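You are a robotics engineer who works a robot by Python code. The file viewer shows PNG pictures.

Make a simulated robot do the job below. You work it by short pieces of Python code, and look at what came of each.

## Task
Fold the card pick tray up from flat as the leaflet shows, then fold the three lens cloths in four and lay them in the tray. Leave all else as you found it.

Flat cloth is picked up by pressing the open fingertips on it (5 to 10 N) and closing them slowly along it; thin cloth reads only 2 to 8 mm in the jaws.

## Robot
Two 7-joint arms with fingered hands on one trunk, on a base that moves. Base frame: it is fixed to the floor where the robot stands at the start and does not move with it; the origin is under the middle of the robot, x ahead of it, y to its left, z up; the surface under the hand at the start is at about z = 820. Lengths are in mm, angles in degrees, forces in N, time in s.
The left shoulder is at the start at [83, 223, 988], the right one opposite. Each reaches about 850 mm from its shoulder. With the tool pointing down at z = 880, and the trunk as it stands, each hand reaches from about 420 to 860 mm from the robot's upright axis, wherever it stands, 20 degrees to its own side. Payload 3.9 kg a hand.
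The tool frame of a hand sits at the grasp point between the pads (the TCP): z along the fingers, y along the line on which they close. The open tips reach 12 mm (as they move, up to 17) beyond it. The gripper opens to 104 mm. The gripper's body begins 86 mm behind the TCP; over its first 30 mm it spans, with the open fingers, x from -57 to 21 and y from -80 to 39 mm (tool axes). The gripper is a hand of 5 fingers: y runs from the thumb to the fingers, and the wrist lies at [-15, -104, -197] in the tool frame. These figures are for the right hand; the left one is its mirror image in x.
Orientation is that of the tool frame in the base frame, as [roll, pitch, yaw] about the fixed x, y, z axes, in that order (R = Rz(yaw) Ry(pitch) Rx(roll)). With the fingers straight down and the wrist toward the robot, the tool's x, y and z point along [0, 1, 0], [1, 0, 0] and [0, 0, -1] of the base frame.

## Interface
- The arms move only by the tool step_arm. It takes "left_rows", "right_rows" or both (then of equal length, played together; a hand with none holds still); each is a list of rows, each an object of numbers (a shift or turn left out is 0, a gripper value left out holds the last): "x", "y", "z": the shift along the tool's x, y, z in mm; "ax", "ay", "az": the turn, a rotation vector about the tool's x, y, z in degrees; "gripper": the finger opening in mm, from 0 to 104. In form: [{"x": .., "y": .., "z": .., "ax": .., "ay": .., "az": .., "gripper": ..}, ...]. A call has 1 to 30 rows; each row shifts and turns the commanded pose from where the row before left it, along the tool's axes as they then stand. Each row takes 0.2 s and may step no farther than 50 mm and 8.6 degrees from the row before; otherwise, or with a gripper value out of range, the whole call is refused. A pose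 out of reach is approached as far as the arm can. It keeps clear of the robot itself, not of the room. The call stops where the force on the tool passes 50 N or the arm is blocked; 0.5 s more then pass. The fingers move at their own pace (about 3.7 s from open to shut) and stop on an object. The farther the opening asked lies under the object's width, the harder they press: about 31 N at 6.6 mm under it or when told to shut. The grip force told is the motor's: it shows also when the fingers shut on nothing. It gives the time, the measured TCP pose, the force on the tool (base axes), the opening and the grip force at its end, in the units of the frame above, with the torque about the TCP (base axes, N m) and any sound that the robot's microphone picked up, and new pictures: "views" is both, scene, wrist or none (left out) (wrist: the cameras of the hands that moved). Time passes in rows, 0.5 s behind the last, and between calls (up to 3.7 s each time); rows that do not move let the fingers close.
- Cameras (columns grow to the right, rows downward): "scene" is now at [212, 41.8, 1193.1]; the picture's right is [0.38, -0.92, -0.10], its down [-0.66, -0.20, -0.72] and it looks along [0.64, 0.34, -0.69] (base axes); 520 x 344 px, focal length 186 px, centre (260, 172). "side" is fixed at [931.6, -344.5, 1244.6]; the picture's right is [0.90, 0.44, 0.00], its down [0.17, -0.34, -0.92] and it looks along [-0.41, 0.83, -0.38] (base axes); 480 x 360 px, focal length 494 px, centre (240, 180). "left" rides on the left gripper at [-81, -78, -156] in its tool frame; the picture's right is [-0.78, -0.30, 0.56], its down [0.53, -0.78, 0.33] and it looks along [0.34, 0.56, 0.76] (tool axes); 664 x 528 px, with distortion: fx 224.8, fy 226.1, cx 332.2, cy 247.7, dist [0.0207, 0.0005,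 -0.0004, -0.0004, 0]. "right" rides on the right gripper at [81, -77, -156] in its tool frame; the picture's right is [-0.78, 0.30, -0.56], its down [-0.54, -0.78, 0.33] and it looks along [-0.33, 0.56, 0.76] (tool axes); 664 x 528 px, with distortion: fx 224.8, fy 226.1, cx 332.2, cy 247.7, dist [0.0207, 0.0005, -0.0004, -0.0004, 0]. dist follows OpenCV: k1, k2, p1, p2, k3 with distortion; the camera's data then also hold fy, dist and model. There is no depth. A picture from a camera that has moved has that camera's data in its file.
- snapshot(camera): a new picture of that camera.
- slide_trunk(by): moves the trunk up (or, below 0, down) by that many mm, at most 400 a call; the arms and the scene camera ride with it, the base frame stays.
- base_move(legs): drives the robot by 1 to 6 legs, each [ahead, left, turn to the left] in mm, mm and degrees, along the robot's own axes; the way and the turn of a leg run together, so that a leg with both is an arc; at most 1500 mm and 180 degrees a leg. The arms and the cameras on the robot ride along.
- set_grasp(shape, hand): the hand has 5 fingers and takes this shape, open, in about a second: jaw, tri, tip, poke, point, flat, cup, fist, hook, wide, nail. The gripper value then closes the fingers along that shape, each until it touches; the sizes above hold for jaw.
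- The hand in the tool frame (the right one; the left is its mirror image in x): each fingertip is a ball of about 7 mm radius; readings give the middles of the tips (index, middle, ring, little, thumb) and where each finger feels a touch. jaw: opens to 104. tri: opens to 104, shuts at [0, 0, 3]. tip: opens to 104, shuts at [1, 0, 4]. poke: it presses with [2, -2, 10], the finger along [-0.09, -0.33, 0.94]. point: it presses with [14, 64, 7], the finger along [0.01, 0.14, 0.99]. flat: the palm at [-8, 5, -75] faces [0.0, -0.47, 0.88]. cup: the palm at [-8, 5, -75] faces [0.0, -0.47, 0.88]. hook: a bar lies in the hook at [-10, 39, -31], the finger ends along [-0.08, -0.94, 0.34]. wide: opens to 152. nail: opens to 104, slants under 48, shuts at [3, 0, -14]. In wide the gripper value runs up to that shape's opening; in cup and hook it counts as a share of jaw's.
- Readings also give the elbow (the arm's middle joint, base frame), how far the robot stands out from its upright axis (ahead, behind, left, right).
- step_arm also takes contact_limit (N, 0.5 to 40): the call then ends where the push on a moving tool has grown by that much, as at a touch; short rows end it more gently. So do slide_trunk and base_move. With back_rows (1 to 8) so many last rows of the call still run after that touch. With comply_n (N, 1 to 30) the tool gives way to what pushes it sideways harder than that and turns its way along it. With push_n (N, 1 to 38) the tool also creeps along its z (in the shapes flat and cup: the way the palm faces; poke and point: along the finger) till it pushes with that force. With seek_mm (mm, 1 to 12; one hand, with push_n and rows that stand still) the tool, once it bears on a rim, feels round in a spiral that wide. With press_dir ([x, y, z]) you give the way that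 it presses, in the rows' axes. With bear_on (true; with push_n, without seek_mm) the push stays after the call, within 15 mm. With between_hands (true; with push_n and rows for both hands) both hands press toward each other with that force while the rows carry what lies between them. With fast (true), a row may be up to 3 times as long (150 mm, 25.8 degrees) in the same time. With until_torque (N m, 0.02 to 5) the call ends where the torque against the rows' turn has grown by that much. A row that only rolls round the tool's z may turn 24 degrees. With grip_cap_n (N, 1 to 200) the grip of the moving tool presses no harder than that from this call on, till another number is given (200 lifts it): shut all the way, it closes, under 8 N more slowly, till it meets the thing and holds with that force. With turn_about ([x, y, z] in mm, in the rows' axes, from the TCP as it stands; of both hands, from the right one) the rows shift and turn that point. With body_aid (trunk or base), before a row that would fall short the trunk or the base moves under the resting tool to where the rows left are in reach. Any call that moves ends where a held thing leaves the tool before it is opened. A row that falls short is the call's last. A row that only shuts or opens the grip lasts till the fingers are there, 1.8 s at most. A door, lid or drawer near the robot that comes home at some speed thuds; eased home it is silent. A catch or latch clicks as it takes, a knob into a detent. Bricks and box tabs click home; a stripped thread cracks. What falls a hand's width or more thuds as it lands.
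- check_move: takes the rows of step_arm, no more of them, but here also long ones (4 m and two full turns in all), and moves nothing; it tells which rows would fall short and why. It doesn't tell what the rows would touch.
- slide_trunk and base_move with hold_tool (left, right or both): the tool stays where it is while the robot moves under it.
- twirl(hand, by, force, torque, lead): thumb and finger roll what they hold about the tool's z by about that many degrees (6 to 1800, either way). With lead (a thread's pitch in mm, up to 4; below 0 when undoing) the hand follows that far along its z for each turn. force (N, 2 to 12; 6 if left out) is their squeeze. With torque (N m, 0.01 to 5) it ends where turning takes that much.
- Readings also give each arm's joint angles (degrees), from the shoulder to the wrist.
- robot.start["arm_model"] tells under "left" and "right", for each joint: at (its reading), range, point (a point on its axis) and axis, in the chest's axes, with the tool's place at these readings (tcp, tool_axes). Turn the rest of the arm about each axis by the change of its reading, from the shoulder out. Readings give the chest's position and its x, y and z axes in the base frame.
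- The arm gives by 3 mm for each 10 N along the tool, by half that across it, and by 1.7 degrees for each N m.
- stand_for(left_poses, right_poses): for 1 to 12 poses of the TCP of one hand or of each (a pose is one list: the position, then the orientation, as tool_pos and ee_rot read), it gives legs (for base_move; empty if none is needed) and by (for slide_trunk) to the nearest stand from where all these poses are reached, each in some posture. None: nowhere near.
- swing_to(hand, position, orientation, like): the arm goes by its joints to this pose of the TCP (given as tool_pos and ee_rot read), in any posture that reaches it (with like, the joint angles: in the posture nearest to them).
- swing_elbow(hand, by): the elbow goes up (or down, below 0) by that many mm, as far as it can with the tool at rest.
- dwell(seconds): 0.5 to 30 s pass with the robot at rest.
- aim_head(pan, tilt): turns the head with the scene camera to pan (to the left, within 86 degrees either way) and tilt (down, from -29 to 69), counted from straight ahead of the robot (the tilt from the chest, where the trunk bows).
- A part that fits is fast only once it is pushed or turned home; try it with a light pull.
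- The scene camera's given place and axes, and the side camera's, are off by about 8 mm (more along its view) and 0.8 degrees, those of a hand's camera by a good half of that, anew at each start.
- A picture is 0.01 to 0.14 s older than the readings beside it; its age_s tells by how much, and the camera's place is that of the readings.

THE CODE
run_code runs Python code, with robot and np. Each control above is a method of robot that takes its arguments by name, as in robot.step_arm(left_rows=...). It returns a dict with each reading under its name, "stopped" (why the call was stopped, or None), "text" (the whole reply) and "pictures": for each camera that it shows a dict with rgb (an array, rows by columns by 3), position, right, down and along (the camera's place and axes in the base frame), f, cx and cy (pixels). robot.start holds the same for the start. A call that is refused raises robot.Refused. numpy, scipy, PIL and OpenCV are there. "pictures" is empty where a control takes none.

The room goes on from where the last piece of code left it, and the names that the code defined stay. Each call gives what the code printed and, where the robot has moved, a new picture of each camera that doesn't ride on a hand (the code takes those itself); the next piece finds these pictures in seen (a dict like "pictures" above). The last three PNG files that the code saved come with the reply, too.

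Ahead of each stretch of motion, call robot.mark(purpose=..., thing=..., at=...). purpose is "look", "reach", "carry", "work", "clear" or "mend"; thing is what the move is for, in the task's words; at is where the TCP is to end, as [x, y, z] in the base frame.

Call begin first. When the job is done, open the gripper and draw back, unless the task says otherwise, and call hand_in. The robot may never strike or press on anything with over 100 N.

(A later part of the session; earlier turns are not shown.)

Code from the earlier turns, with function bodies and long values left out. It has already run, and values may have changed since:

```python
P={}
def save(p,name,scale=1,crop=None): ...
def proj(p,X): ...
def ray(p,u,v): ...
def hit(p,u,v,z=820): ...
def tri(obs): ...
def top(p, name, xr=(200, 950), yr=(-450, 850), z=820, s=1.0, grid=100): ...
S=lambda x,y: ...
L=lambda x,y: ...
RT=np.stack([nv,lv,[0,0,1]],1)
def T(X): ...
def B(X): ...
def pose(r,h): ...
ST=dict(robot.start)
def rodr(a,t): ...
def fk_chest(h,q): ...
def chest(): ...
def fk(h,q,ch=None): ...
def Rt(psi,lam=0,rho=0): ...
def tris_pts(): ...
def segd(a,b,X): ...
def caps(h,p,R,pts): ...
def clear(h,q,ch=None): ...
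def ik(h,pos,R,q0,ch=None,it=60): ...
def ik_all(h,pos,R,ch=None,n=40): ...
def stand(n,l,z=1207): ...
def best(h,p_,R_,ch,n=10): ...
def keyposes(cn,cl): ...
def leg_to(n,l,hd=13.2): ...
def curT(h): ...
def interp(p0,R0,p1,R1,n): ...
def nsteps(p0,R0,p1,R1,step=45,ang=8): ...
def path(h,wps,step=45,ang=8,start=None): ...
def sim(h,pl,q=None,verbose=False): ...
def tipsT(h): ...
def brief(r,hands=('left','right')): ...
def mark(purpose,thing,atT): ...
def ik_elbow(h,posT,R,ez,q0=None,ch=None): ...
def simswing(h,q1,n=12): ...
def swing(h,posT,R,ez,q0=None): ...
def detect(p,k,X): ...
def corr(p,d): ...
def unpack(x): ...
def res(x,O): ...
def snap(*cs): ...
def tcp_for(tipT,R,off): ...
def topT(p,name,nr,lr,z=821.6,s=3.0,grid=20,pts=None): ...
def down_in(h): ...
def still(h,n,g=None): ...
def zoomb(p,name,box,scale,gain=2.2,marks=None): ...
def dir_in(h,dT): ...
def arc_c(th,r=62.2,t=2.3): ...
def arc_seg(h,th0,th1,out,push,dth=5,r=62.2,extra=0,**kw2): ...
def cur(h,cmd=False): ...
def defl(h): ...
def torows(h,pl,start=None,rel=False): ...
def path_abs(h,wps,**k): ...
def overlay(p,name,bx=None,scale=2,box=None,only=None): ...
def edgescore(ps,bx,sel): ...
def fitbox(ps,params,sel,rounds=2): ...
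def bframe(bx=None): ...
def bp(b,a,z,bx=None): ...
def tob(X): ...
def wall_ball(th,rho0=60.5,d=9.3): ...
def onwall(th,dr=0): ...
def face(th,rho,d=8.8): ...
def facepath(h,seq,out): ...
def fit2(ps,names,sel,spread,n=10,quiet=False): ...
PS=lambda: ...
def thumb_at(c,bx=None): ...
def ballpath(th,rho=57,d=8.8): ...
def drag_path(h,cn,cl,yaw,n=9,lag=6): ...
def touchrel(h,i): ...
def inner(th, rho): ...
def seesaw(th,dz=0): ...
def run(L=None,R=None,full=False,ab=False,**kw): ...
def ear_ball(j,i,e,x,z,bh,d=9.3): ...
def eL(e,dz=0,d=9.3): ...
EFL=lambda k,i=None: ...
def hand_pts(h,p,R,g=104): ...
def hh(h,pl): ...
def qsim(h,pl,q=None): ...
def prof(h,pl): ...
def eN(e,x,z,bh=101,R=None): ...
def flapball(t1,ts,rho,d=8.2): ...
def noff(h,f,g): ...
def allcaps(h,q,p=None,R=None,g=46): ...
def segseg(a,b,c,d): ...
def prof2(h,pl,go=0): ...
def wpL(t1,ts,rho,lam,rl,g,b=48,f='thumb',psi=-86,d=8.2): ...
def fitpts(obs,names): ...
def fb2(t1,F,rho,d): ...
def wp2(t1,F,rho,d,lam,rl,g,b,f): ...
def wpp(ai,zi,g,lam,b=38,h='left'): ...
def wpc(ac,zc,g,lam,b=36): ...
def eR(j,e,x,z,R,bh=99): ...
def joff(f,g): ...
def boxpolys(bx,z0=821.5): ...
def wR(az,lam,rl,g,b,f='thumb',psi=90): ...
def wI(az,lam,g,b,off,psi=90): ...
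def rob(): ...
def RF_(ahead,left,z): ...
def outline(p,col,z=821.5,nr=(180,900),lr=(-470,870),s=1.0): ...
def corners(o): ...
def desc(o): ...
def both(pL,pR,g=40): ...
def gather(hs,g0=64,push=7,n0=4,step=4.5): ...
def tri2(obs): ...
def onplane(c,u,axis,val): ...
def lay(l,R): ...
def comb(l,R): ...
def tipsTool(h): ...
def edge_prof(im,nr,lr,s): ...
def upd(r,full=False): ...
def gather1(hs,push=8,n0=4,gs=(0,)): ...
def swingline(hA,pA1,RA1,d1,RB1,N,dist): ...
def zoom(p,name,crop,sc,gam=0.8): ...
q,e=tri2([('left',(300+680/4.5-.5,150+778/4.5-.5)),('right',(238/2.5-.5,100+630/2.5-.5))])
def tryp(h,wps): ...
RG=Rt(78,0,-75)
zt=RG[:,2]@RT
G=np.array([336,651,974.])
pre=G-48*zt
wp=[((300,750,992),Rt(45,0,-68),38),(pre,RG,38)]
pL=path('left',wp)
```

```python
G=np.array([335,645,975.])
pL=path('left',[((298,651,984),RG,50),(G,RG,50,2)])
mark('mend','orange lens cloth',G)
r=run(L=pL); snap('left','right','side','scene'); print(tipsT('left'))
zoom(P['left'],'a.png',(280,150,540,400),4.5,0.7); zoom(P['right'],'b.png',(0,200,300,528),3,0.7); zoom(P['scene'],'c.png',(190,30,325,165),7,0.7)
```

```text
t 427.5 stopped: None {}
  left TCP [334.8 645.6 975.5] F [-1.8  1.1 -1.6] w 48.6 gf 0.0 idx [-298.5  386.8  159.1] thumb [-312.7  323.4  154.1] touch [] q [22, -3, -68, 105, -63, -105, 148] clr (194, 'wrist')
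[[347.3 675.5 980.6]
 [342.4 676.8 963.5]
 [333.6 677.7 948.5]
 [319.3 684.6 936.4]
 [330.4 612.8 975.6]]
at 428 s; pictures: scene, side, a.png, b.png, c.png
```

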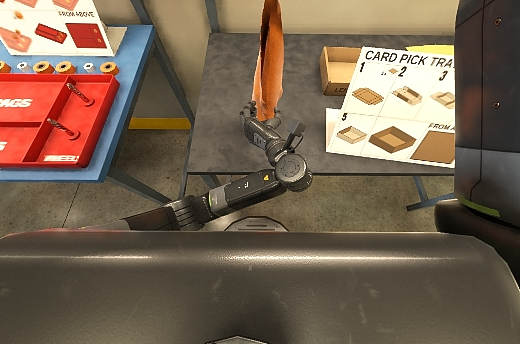

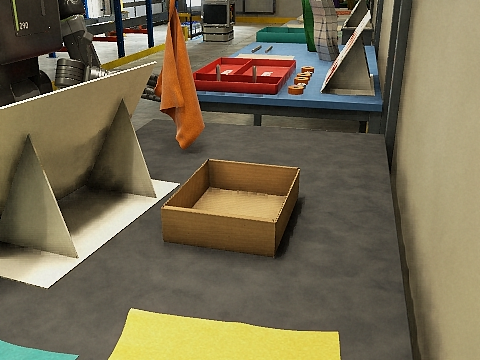

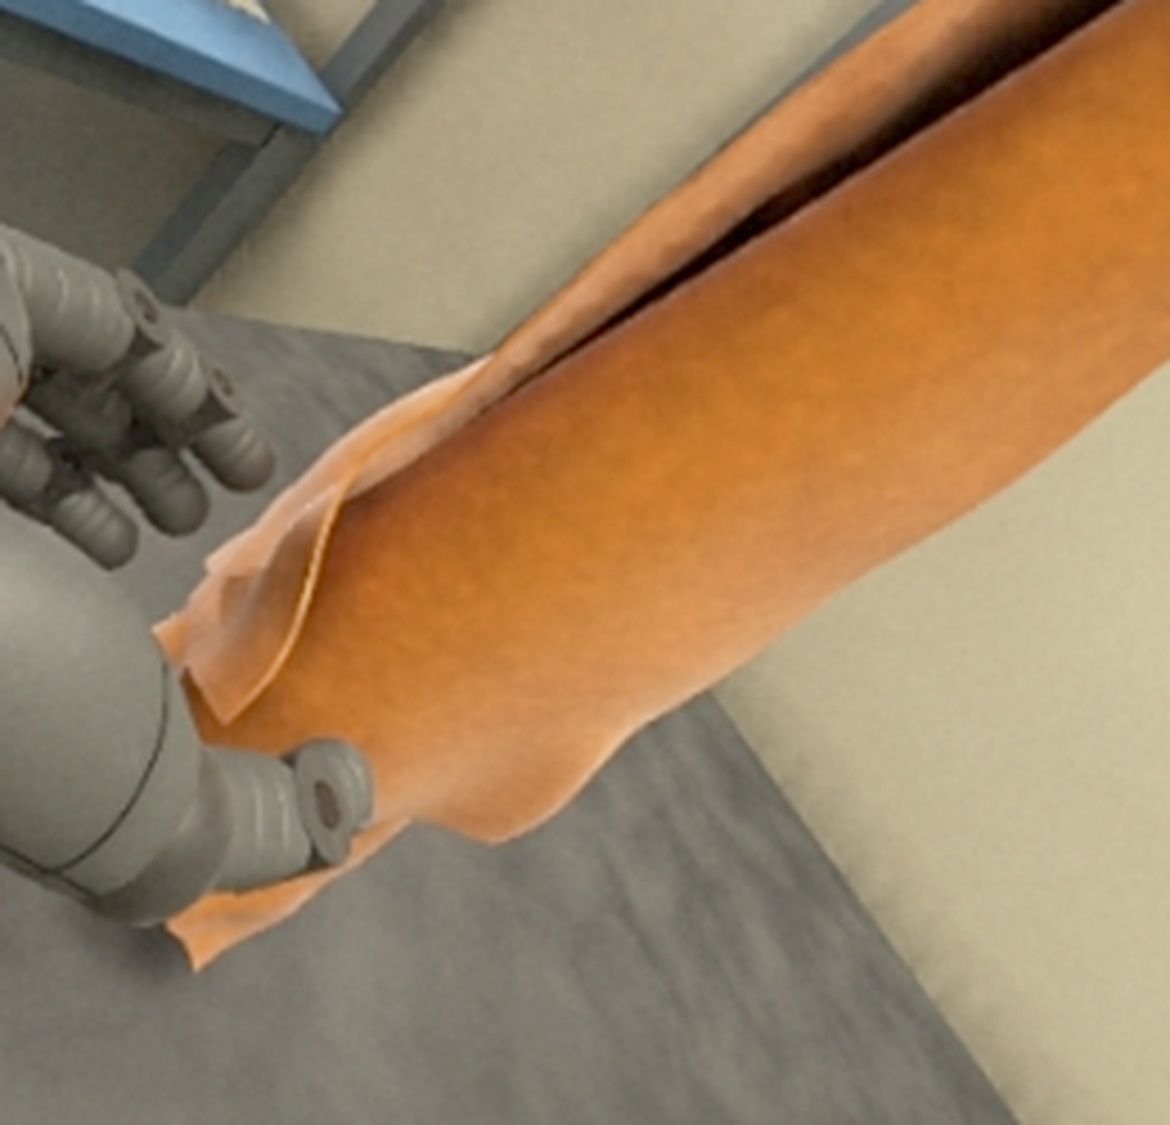

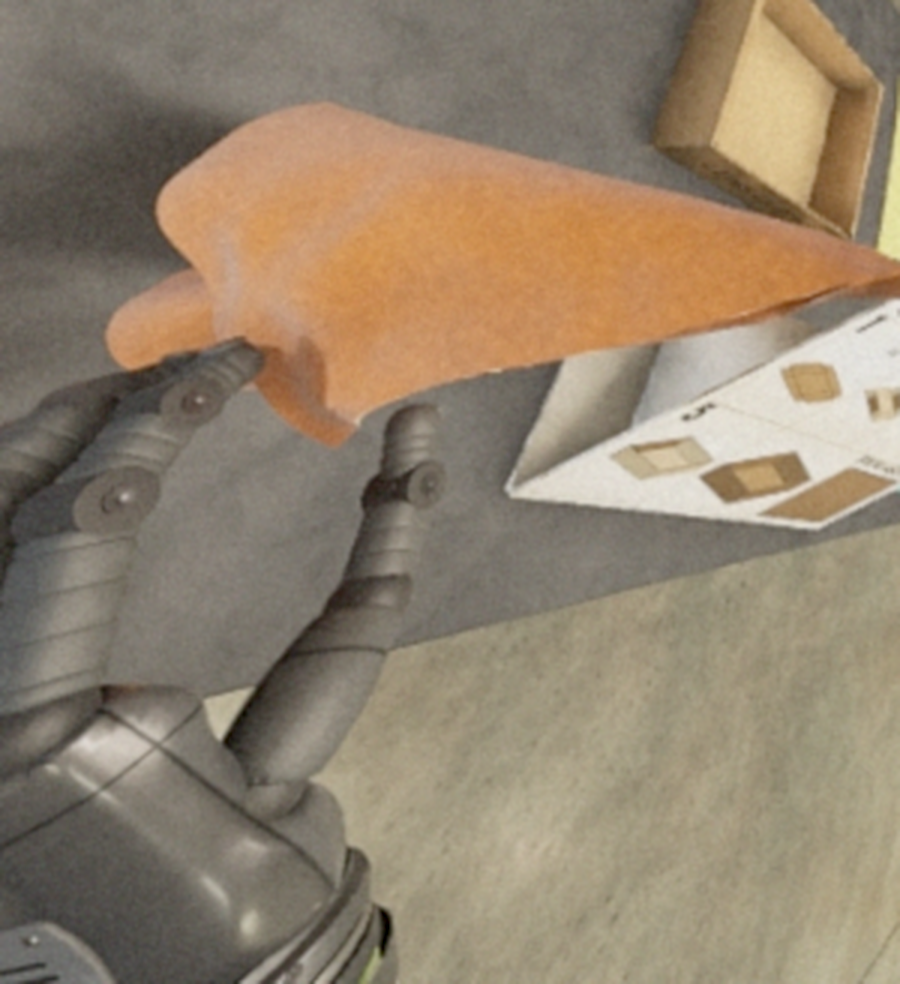

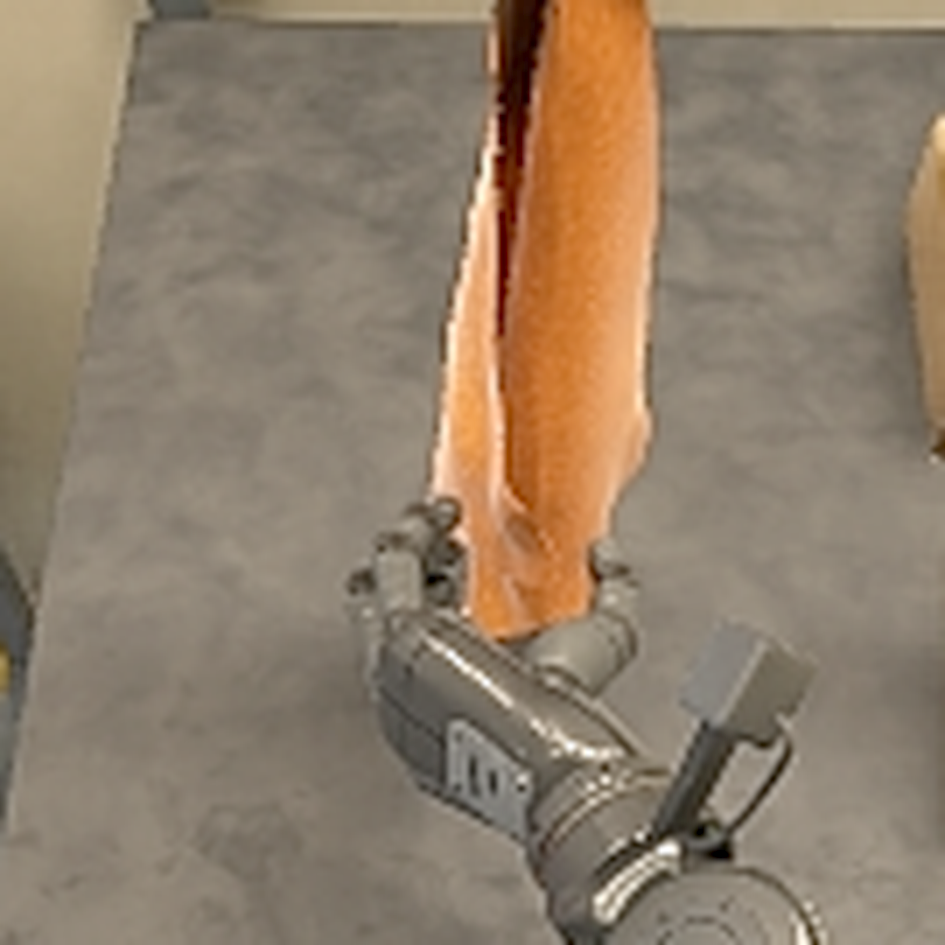

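```python
q,e=tri2([('left',(280+227/4.5-.5,150+722/4.5-.5)),('right',(340/3-.5,200+447/3-.5))]); print(q,e)
G=np.array([q[0]+16,q[1]+7,q[2]+3]); print(G)
if abs(G[0]-336)<8 and abs(G[1]-645)<10 and abs(G[2]-974)<8:
    pL=path('left',[(G,RG,30),(G,RG,0)])
    r=run(L=pL)
    pL=path('left',[(G+(-3,40,12),Rt(55,0,-70),0)])
    r=run(L=pL); snap('left','right','side','scene')
    zoom(P['left'],'a.png',(280,150,540,400),4.5,0.7); zoom(P['right'],'b.png',(0,200,300,528),3,0.7); zoom(P['scene'],'c.png',(190,0,325,165),7,0.7)
```

```text
[321.9 629.8 971.1] [0.2, 0.2]
[337.9 636.8 974.1]
t 431.3 stopped: None {}
  left TCP [338.7 637.  974.1] F [-1.5  1.2 -1.5] w 0.0 gf 31.3 idx [-298.2  352.3  158.9] thumb [-303.1  345.2  152.9] touch [] q [24, -4, -69, 102, -62, -106, 150] clr (184, 'wrist')
t 432.5 stopped: None {}
  left TCP [334.3 677.7 986. ] F [-1.   1.7 -1.4] w 0.0 gf 31.2 idx [-302.2  389.   170.6] thumb [-309.5  386.5  164.2] touch [] q [21, 15, -62, 126, -42, -88, 137] clr (265, 'palm')
at 433 s; pictures: scene, side, a.png, b.png, c.png
```

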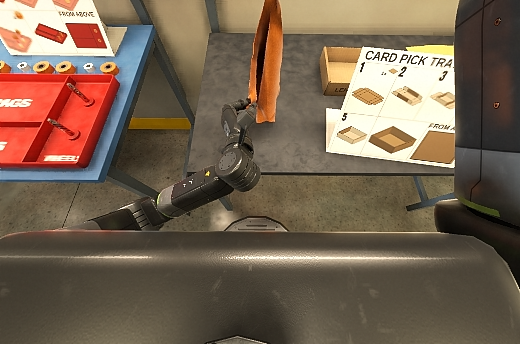

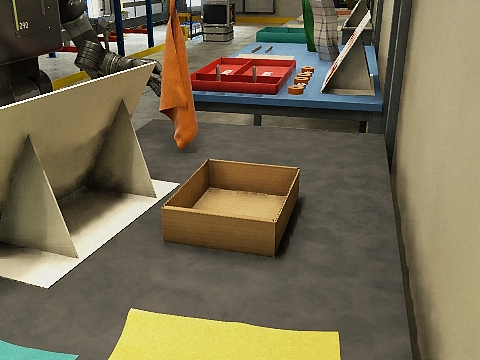

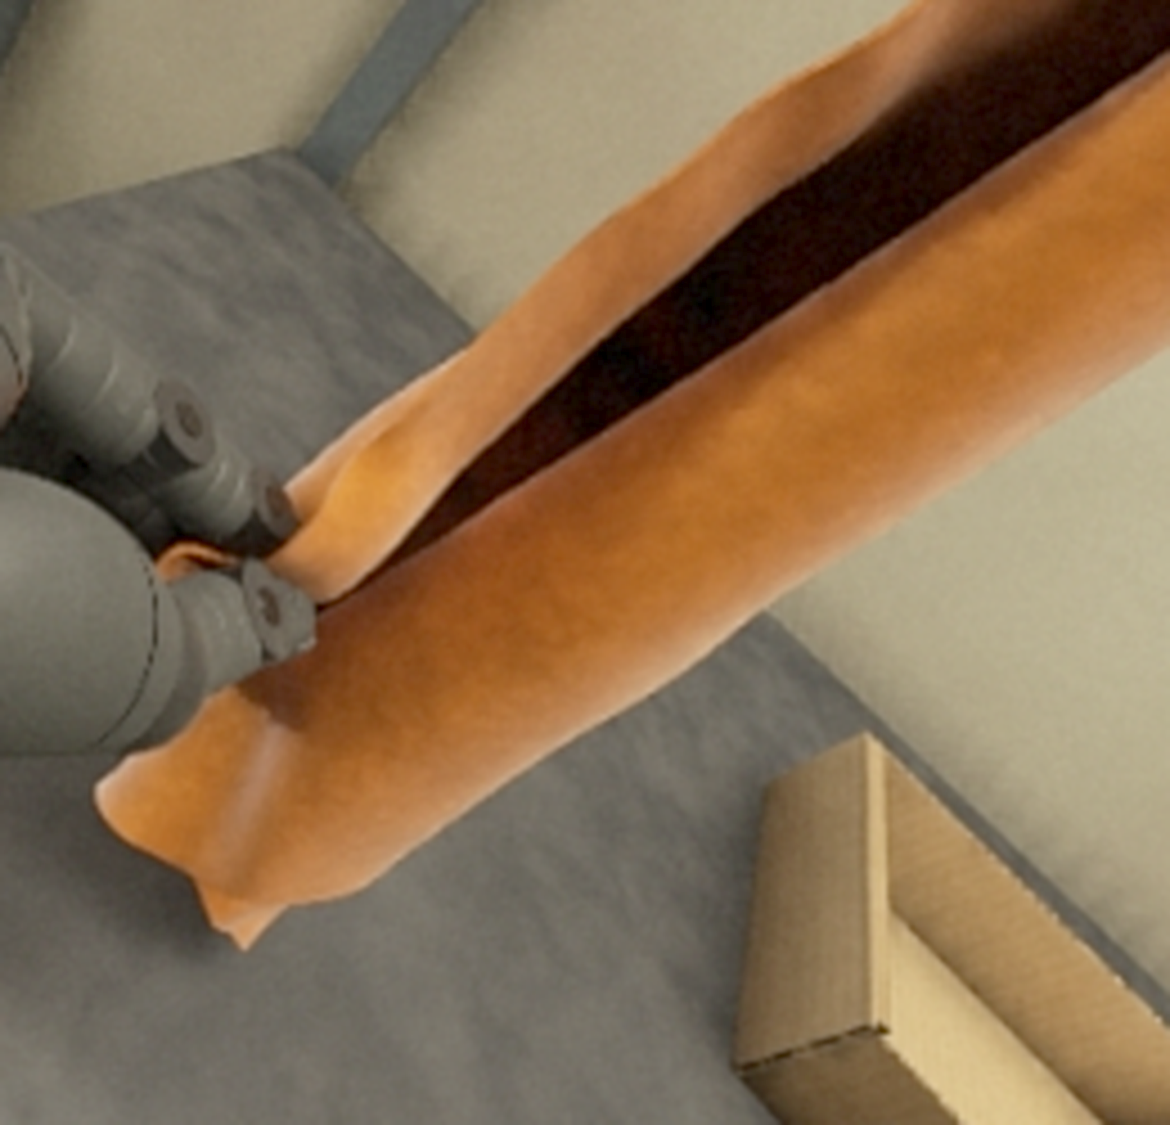

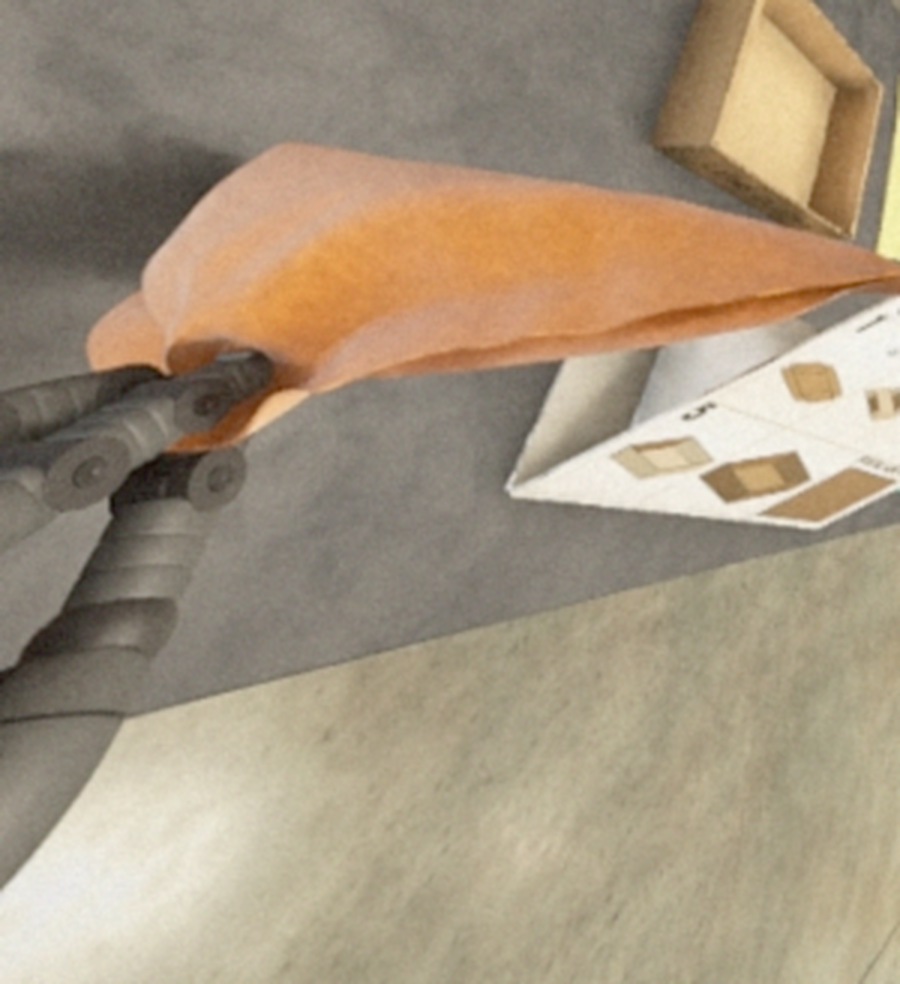

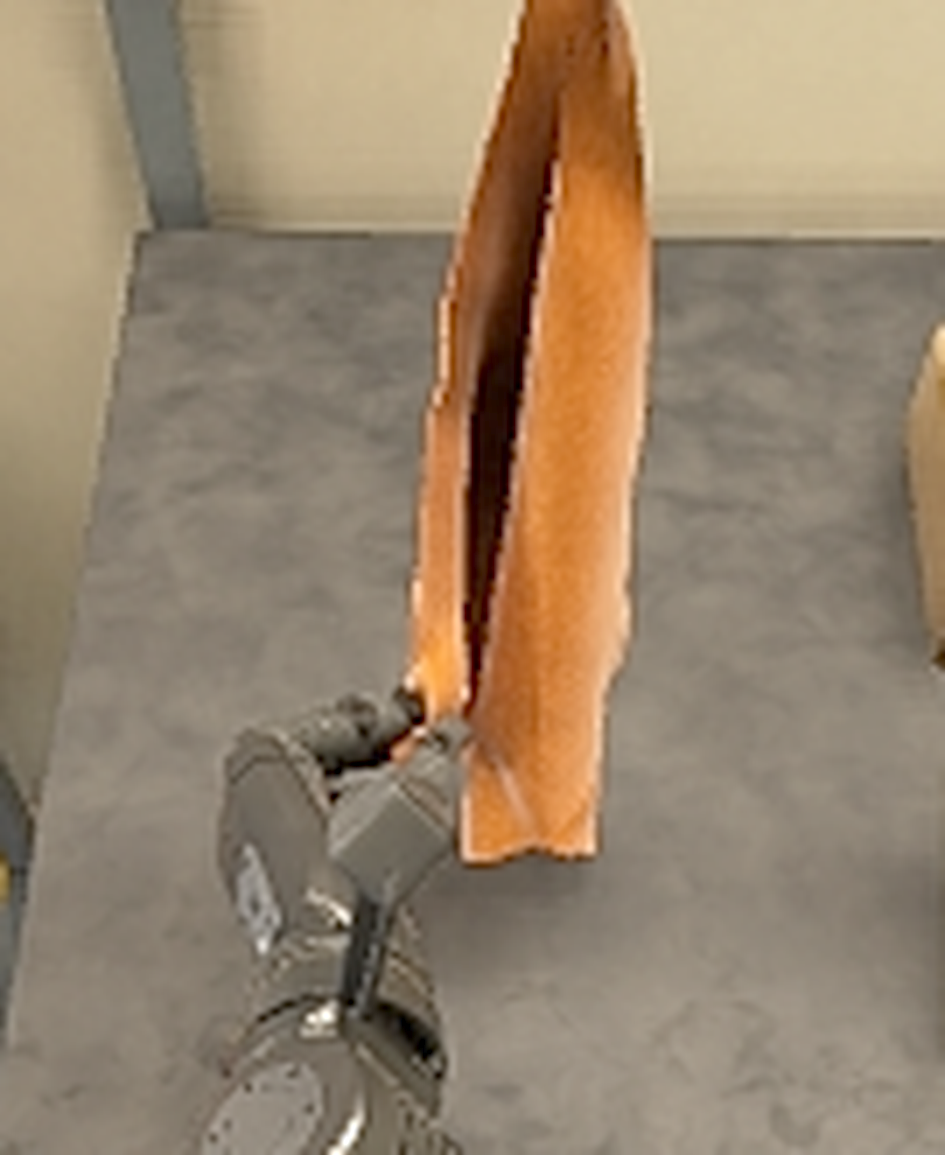

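```python
pL=path('left',[((340,735,1005),Rt(25,0,-62),0)])
r=run(L=pL); snap('left','right','side','scene'); print(np.linalg.norm(curT('left')-curT('right')))
zoom(P['left'],'a.png',(280,100,600,400),3.5,0.7); zoom(P['scene'],'c.png',(170,0,305,165),7,0.7)
```

```text
t 437.6 stopped: None {}
  left TCP [ 340.6  734.7 1005.1] F [ 0.   1.9 -0.6] w 0.0 gf 30.9 idx [-297.7  441.3  188. ] thumb [-306.8  443.8  183.1] touch [] q [31, 47, -52, 135, 5, -59, 124] clr (336, 'palm')
224.28205456522826
at 438 s; pictures: scene, side, a.png, c.png
```

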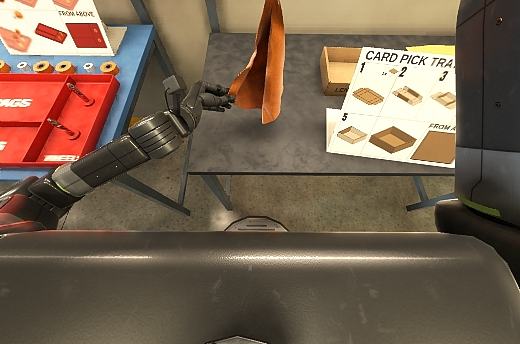

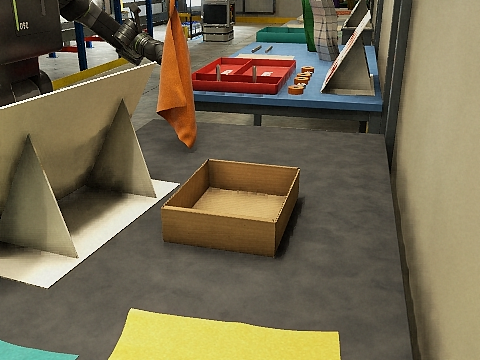

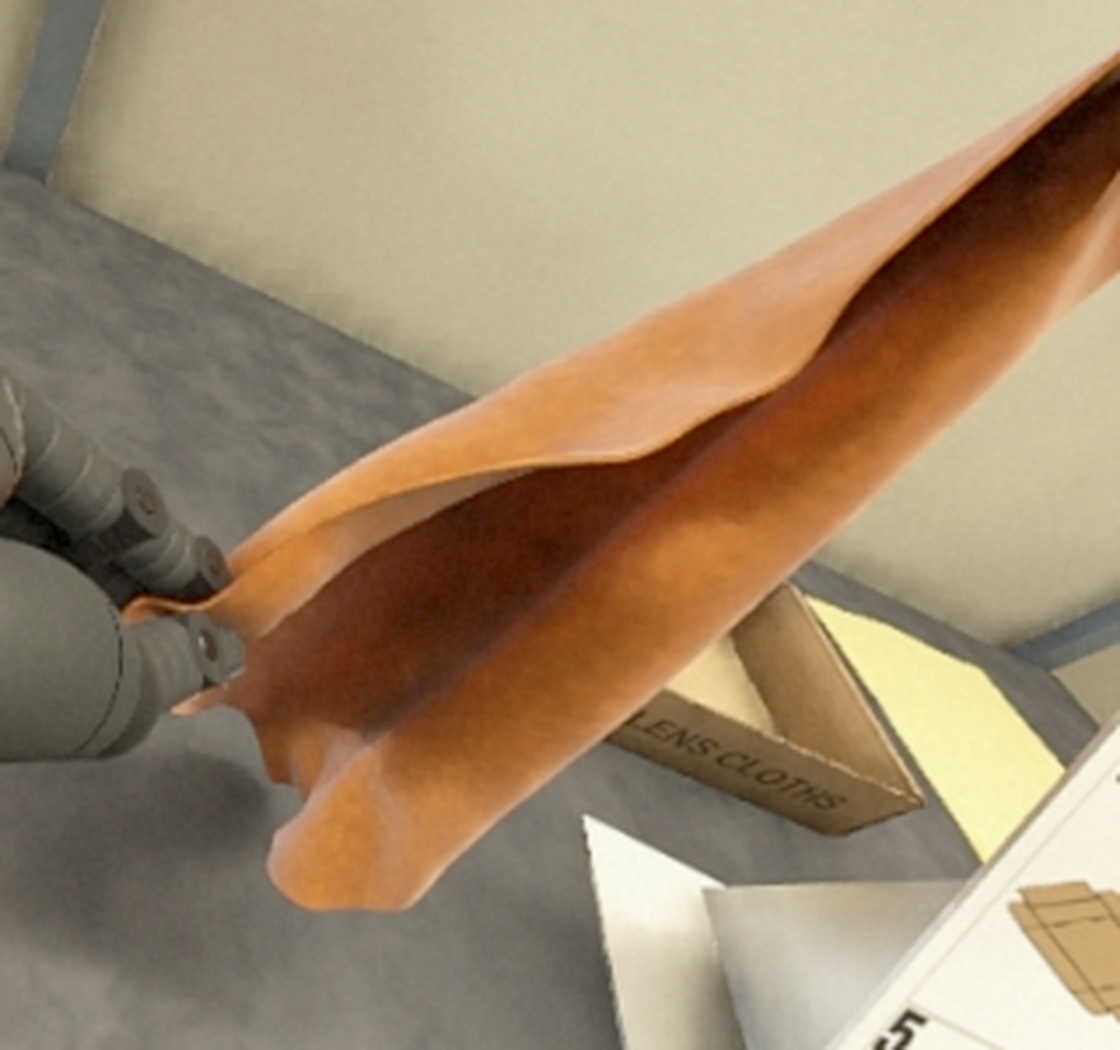

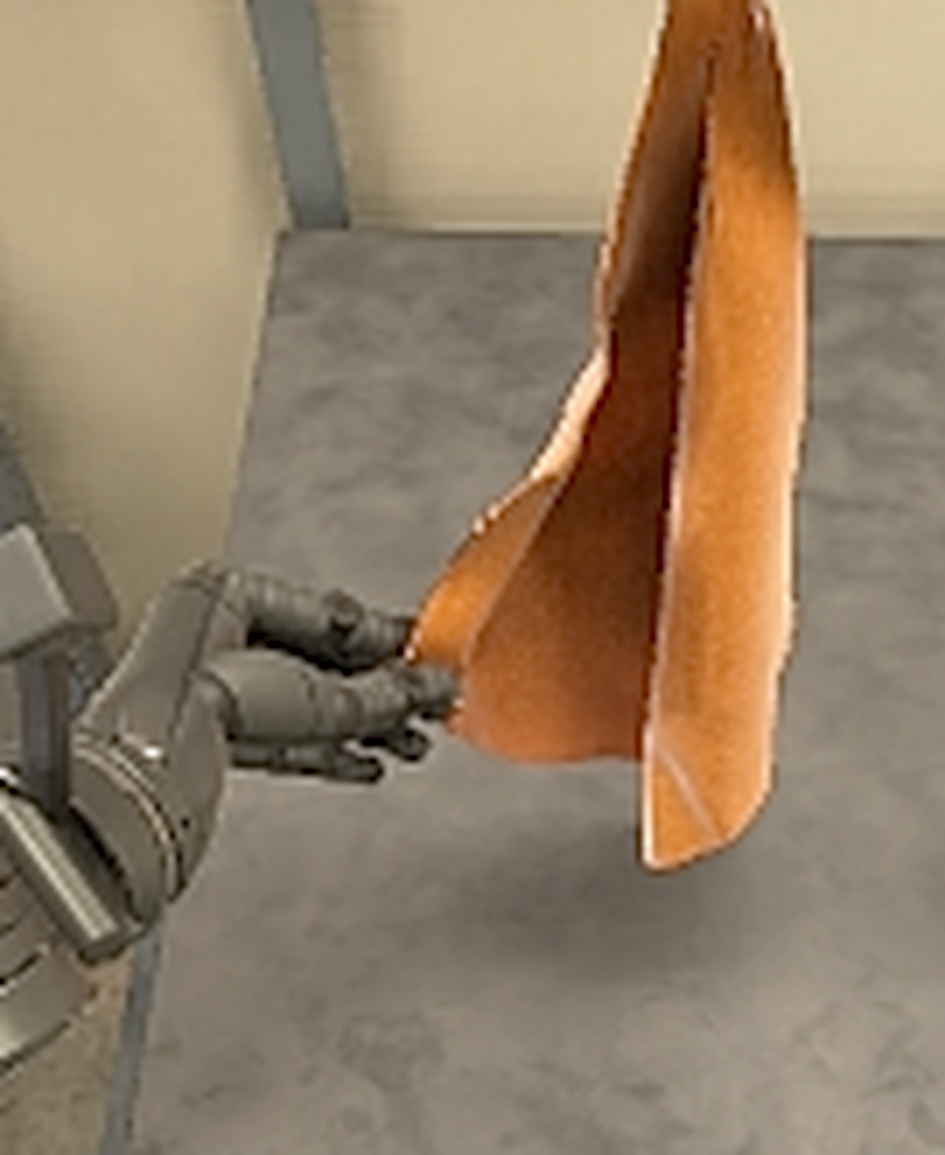

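```python
pR,pL=swingline('right',(395,580,1120),Rt(4,5,15),(0,1,0),Rt(-4,5,-15),10,236)
prof('left',pL); prof('right',pR); both(pL,pR,0)
t=robot.check_move(left_rows=torows('left',pL),right_rows=torows('right',pR))['text']; print(t[:200])
if t.startswith('every'):
    mark('mend','orange lens cloth',(395,816,1120))
    r=run(L=pL,R=pR); snap('left','right','side','scene')
    save(P['right'],'a.png',1.6); save(P['left'],'b.png',1.6); zoom(P['scene'],'c.png',(170,0,325,165),6,0.7)
```

```text
352p 367p 380p 391p 399p 404p 407p 406p 403p 397p [80, 49, -58, 116, 64, -80, 62]
259p 246p 232p 217p 195u 169u 149u 135u 126u 121p [59, 20, -28, 115, 40, -108, 48]
hands (68, 'cam-cam')
every row is in reach
left fingertips at the last pose, as now bent (base frame): [[207.0, 876.0, 1118.0], [199.0, 892.0, 1114.0], [193.0, 910.0, 1112.0], [193.0, 928.0, 1121.0], [198.0, 882.0, 1118.0
t 443.6 stopped: None {}
  left TCP [ 394.7  815.7 1120. ] F [ 0.9 -0.  -1.1] w 0.0 gf 31.0 idx [-249.1  519.2  295.1] thumb [-255.7  527.1  296.4] touch [] q [80, 49, -58, 116, 64, -81, 62] clr (397, 'palm')
  right TCP [ 394.5  579.3 1120.4] F [-0.2  0.1  0.1] w 0.0 gf 30.6 idx [-242.4  302.6  296.9] thumb [-242.   293.1  300.8] touch [] q [109, 45, -94, 115, 70, -64, 77] clr (120, 'palm')
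at 444 s; pictures: scene, side, a.png, b.png, c.png
```

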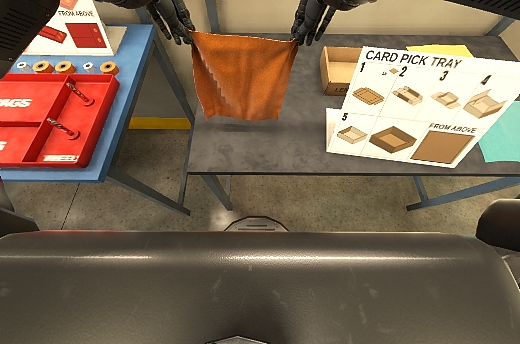

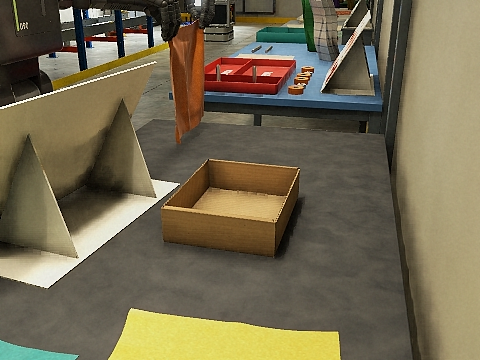

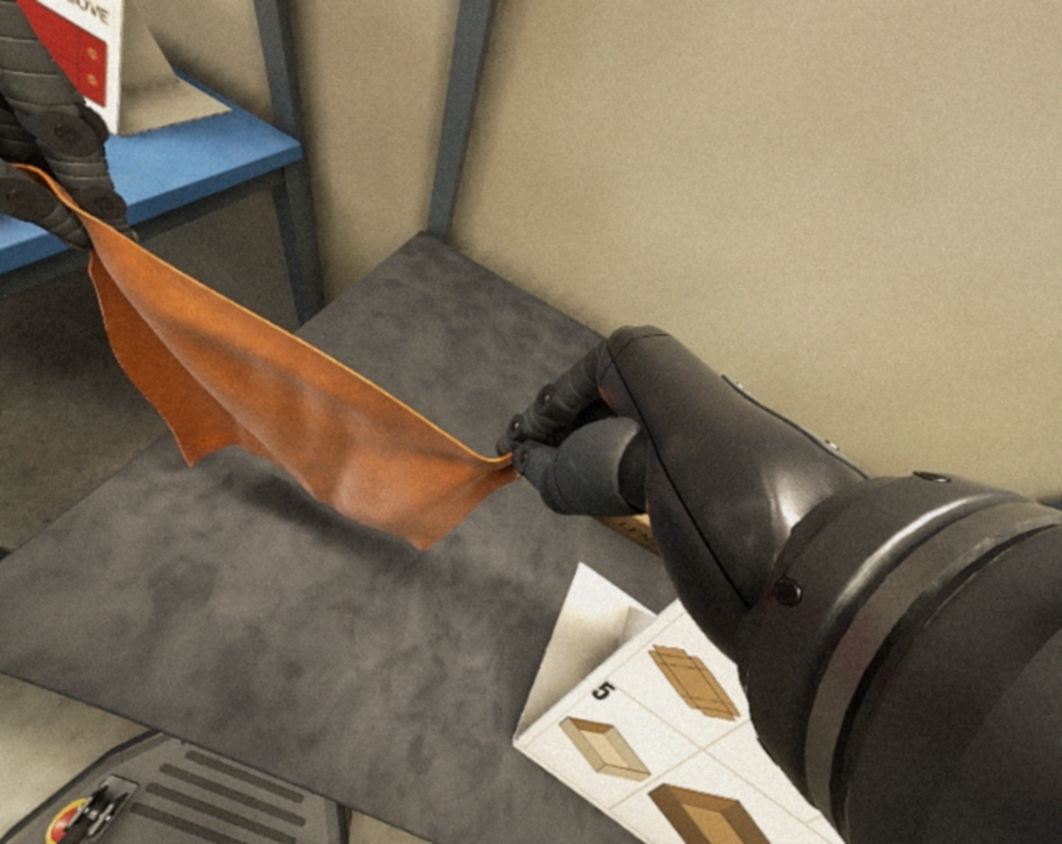

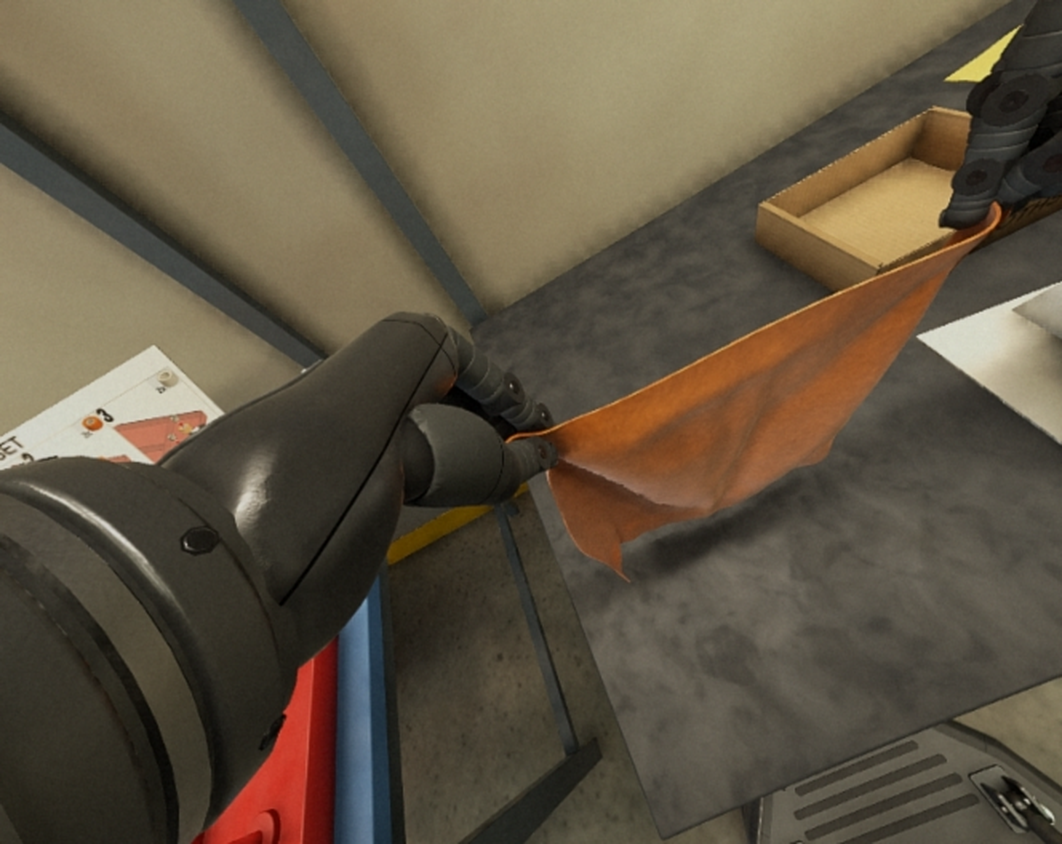

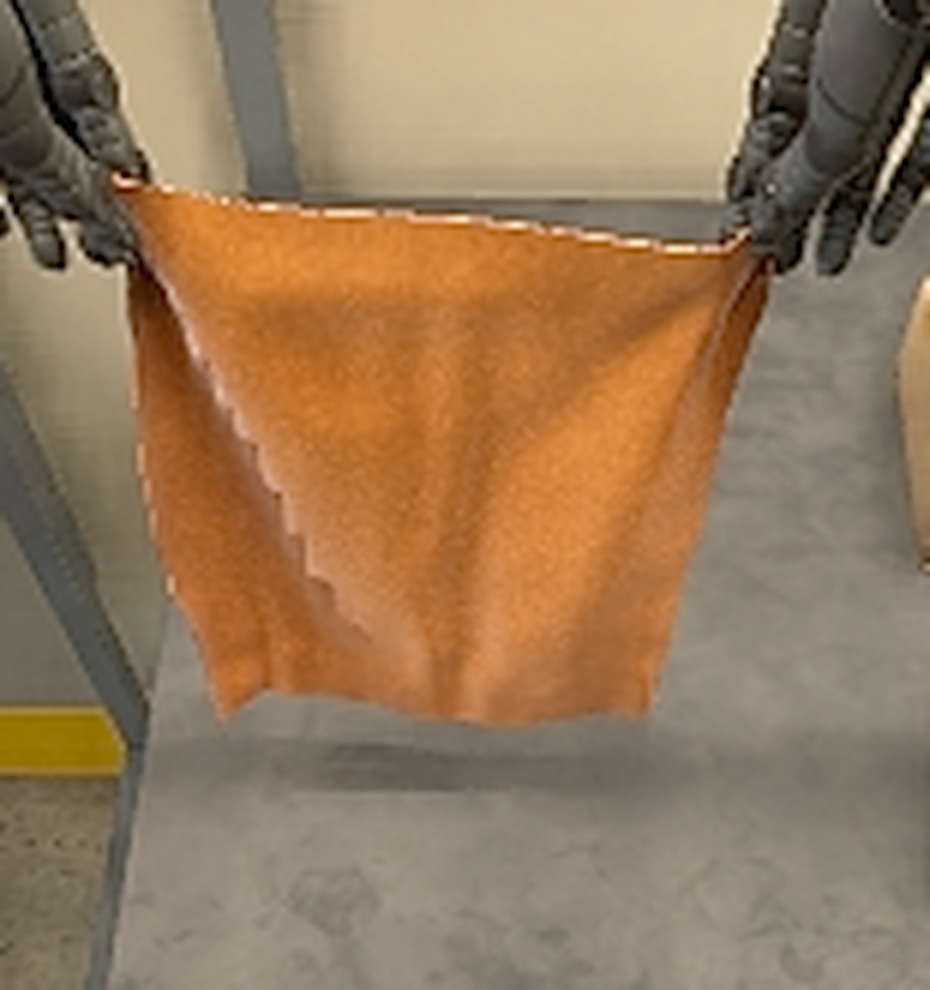

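```python
print('BL',tri2([('right',(190/1.6,466/1.6)),('left',(631/1.6,583/1.6))]))
print('BR',tri2([('right',(424/1.6,550/1.6)),('scene',(170+650/6,716/6))]),tri2([('right',(424/1.6,550/1.6)),('left',(838/1.6,432/1.6))]))
print('BM',tri2([('right',(318/1.6,500/1.6)),('left',(712/1.6,513/1.6))]))
zoom(P['left'],'a.png',(300,100,650,380),3.5,0.7); zoom(P['right'],'b.png',(0,80,350,360),3.5,0.7); zoom(P['side'],'c.png',(150,0,230,150),7,0.7)
```

```text
BL (array([364.8, 820.2, 880. ]), [0.1, 0.1])
BR (array([395.1, 594. , 840.3]), [0.1, 0.1]) (array([384.5, 596.4, 919.5]), [6.2, 6.2])
BM (array([389.9, 715. , 862.3]), [0.9, 0.9])
at 444 s; pictures: a.png, b.png, c.png
```

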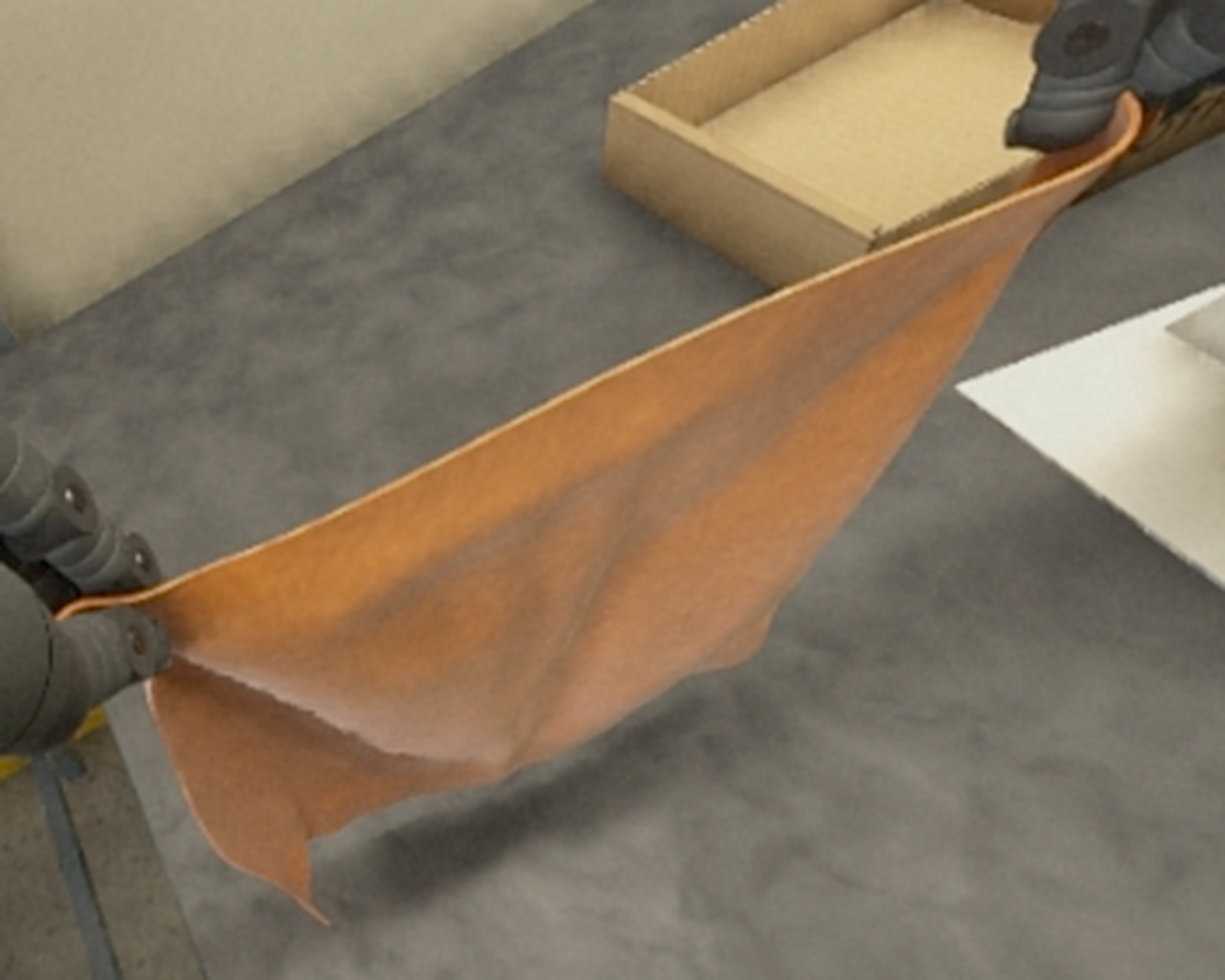

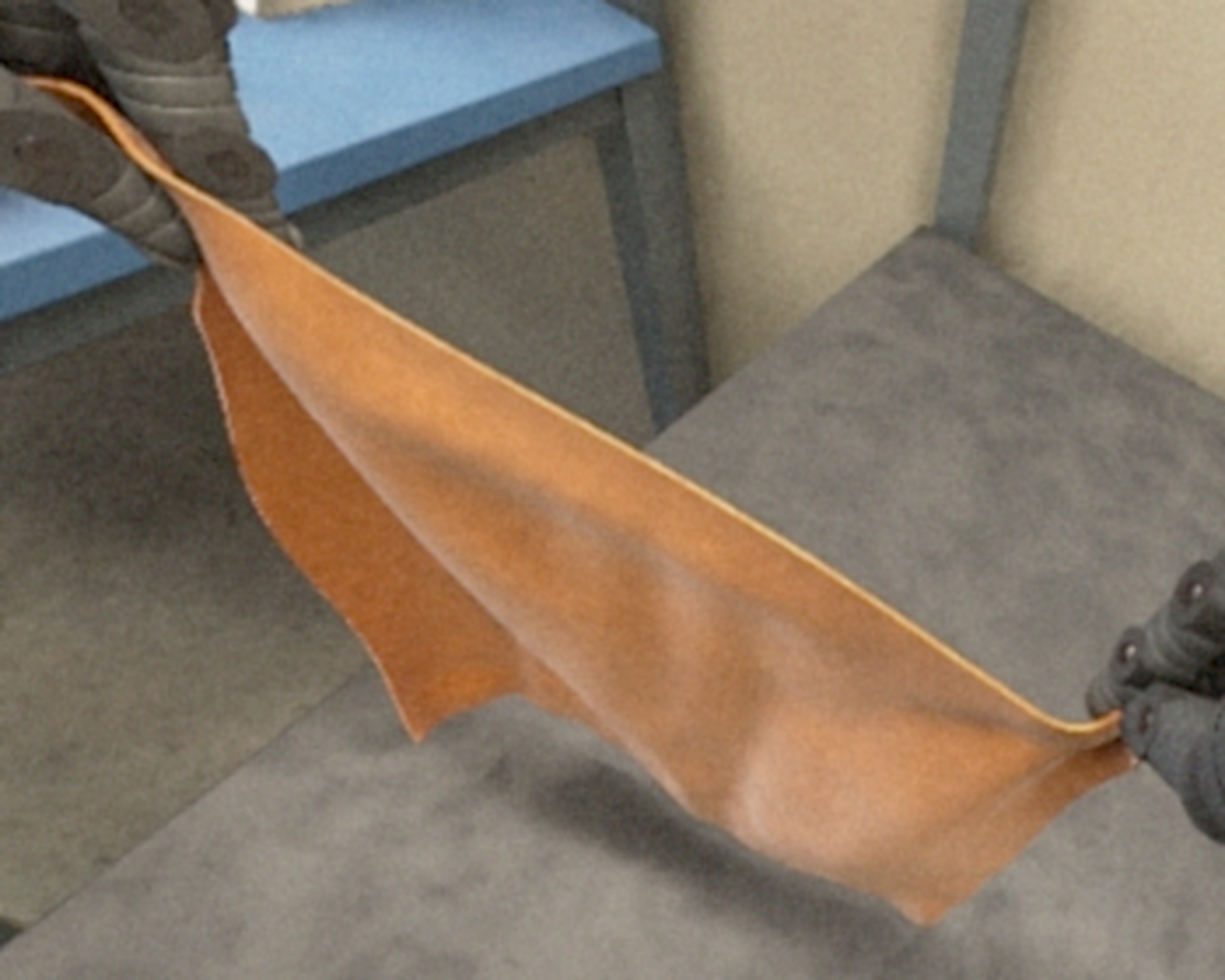

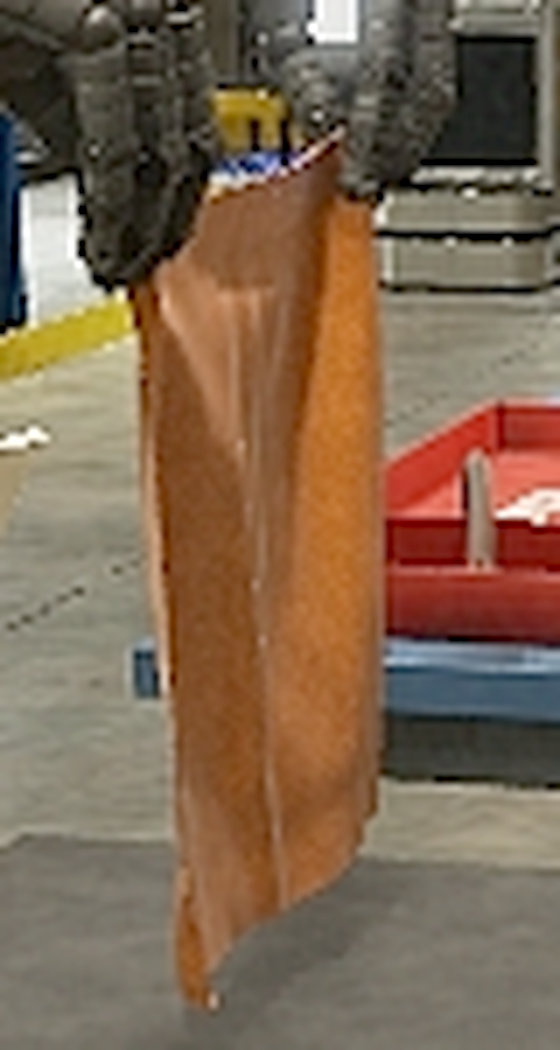

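```python
lR,lL=578,829
RRa=Rt(4,5,10); RLa=Rt(-4,5,-10)
prof_=[(350,1122),(305,1122),(262,1118),(238,1108),(236,1098),(252,1086),(274,1070),(298,1050),(322,1028),(346,1005),(370,982),(393,960),(408,948)]
pR=[(B((n,lR,z)),RRa,0) for n,z in prof_]; pL=[(B((n,lL if i>0 else 822,z-(16 if i>0 else 8))),RLa,0) for i,(n,z) in enumerate(prof_)]
prof('left',pL); prof('right',pR); both(pL,pR,0)
t=robot.check_move(left_rows=torows('left',pL),right_rows=torows('right',pR))['text']; print(t[:300])
```

```text
402p 417p 428p!2 435p!27 434p!33 425p!21 414p!2 404p 391c 375c 360c 349c 342c [65, 51, -74, 113, 41, -62, 67]
140p 162p 188p 196p!11 190p!16 179p!5 160p 137p 115p 98p 87p 81p 78p [92, 41, -106, 112, 43, -57, 89]
hands (86, 'cam-cam')
left hand would fall short: row 4, 5 (row 4: joint 4 at its end (1 is at the shoulder); short by 23.0 mm and 0.0 degrees; another posture of the arm reaches the last pose; with body_aid the robot looks for a place from which the rows are in reach)
right hand would fall short: row 4, 5 (row 4: joint
at 447 s; pictures: scene, side
```

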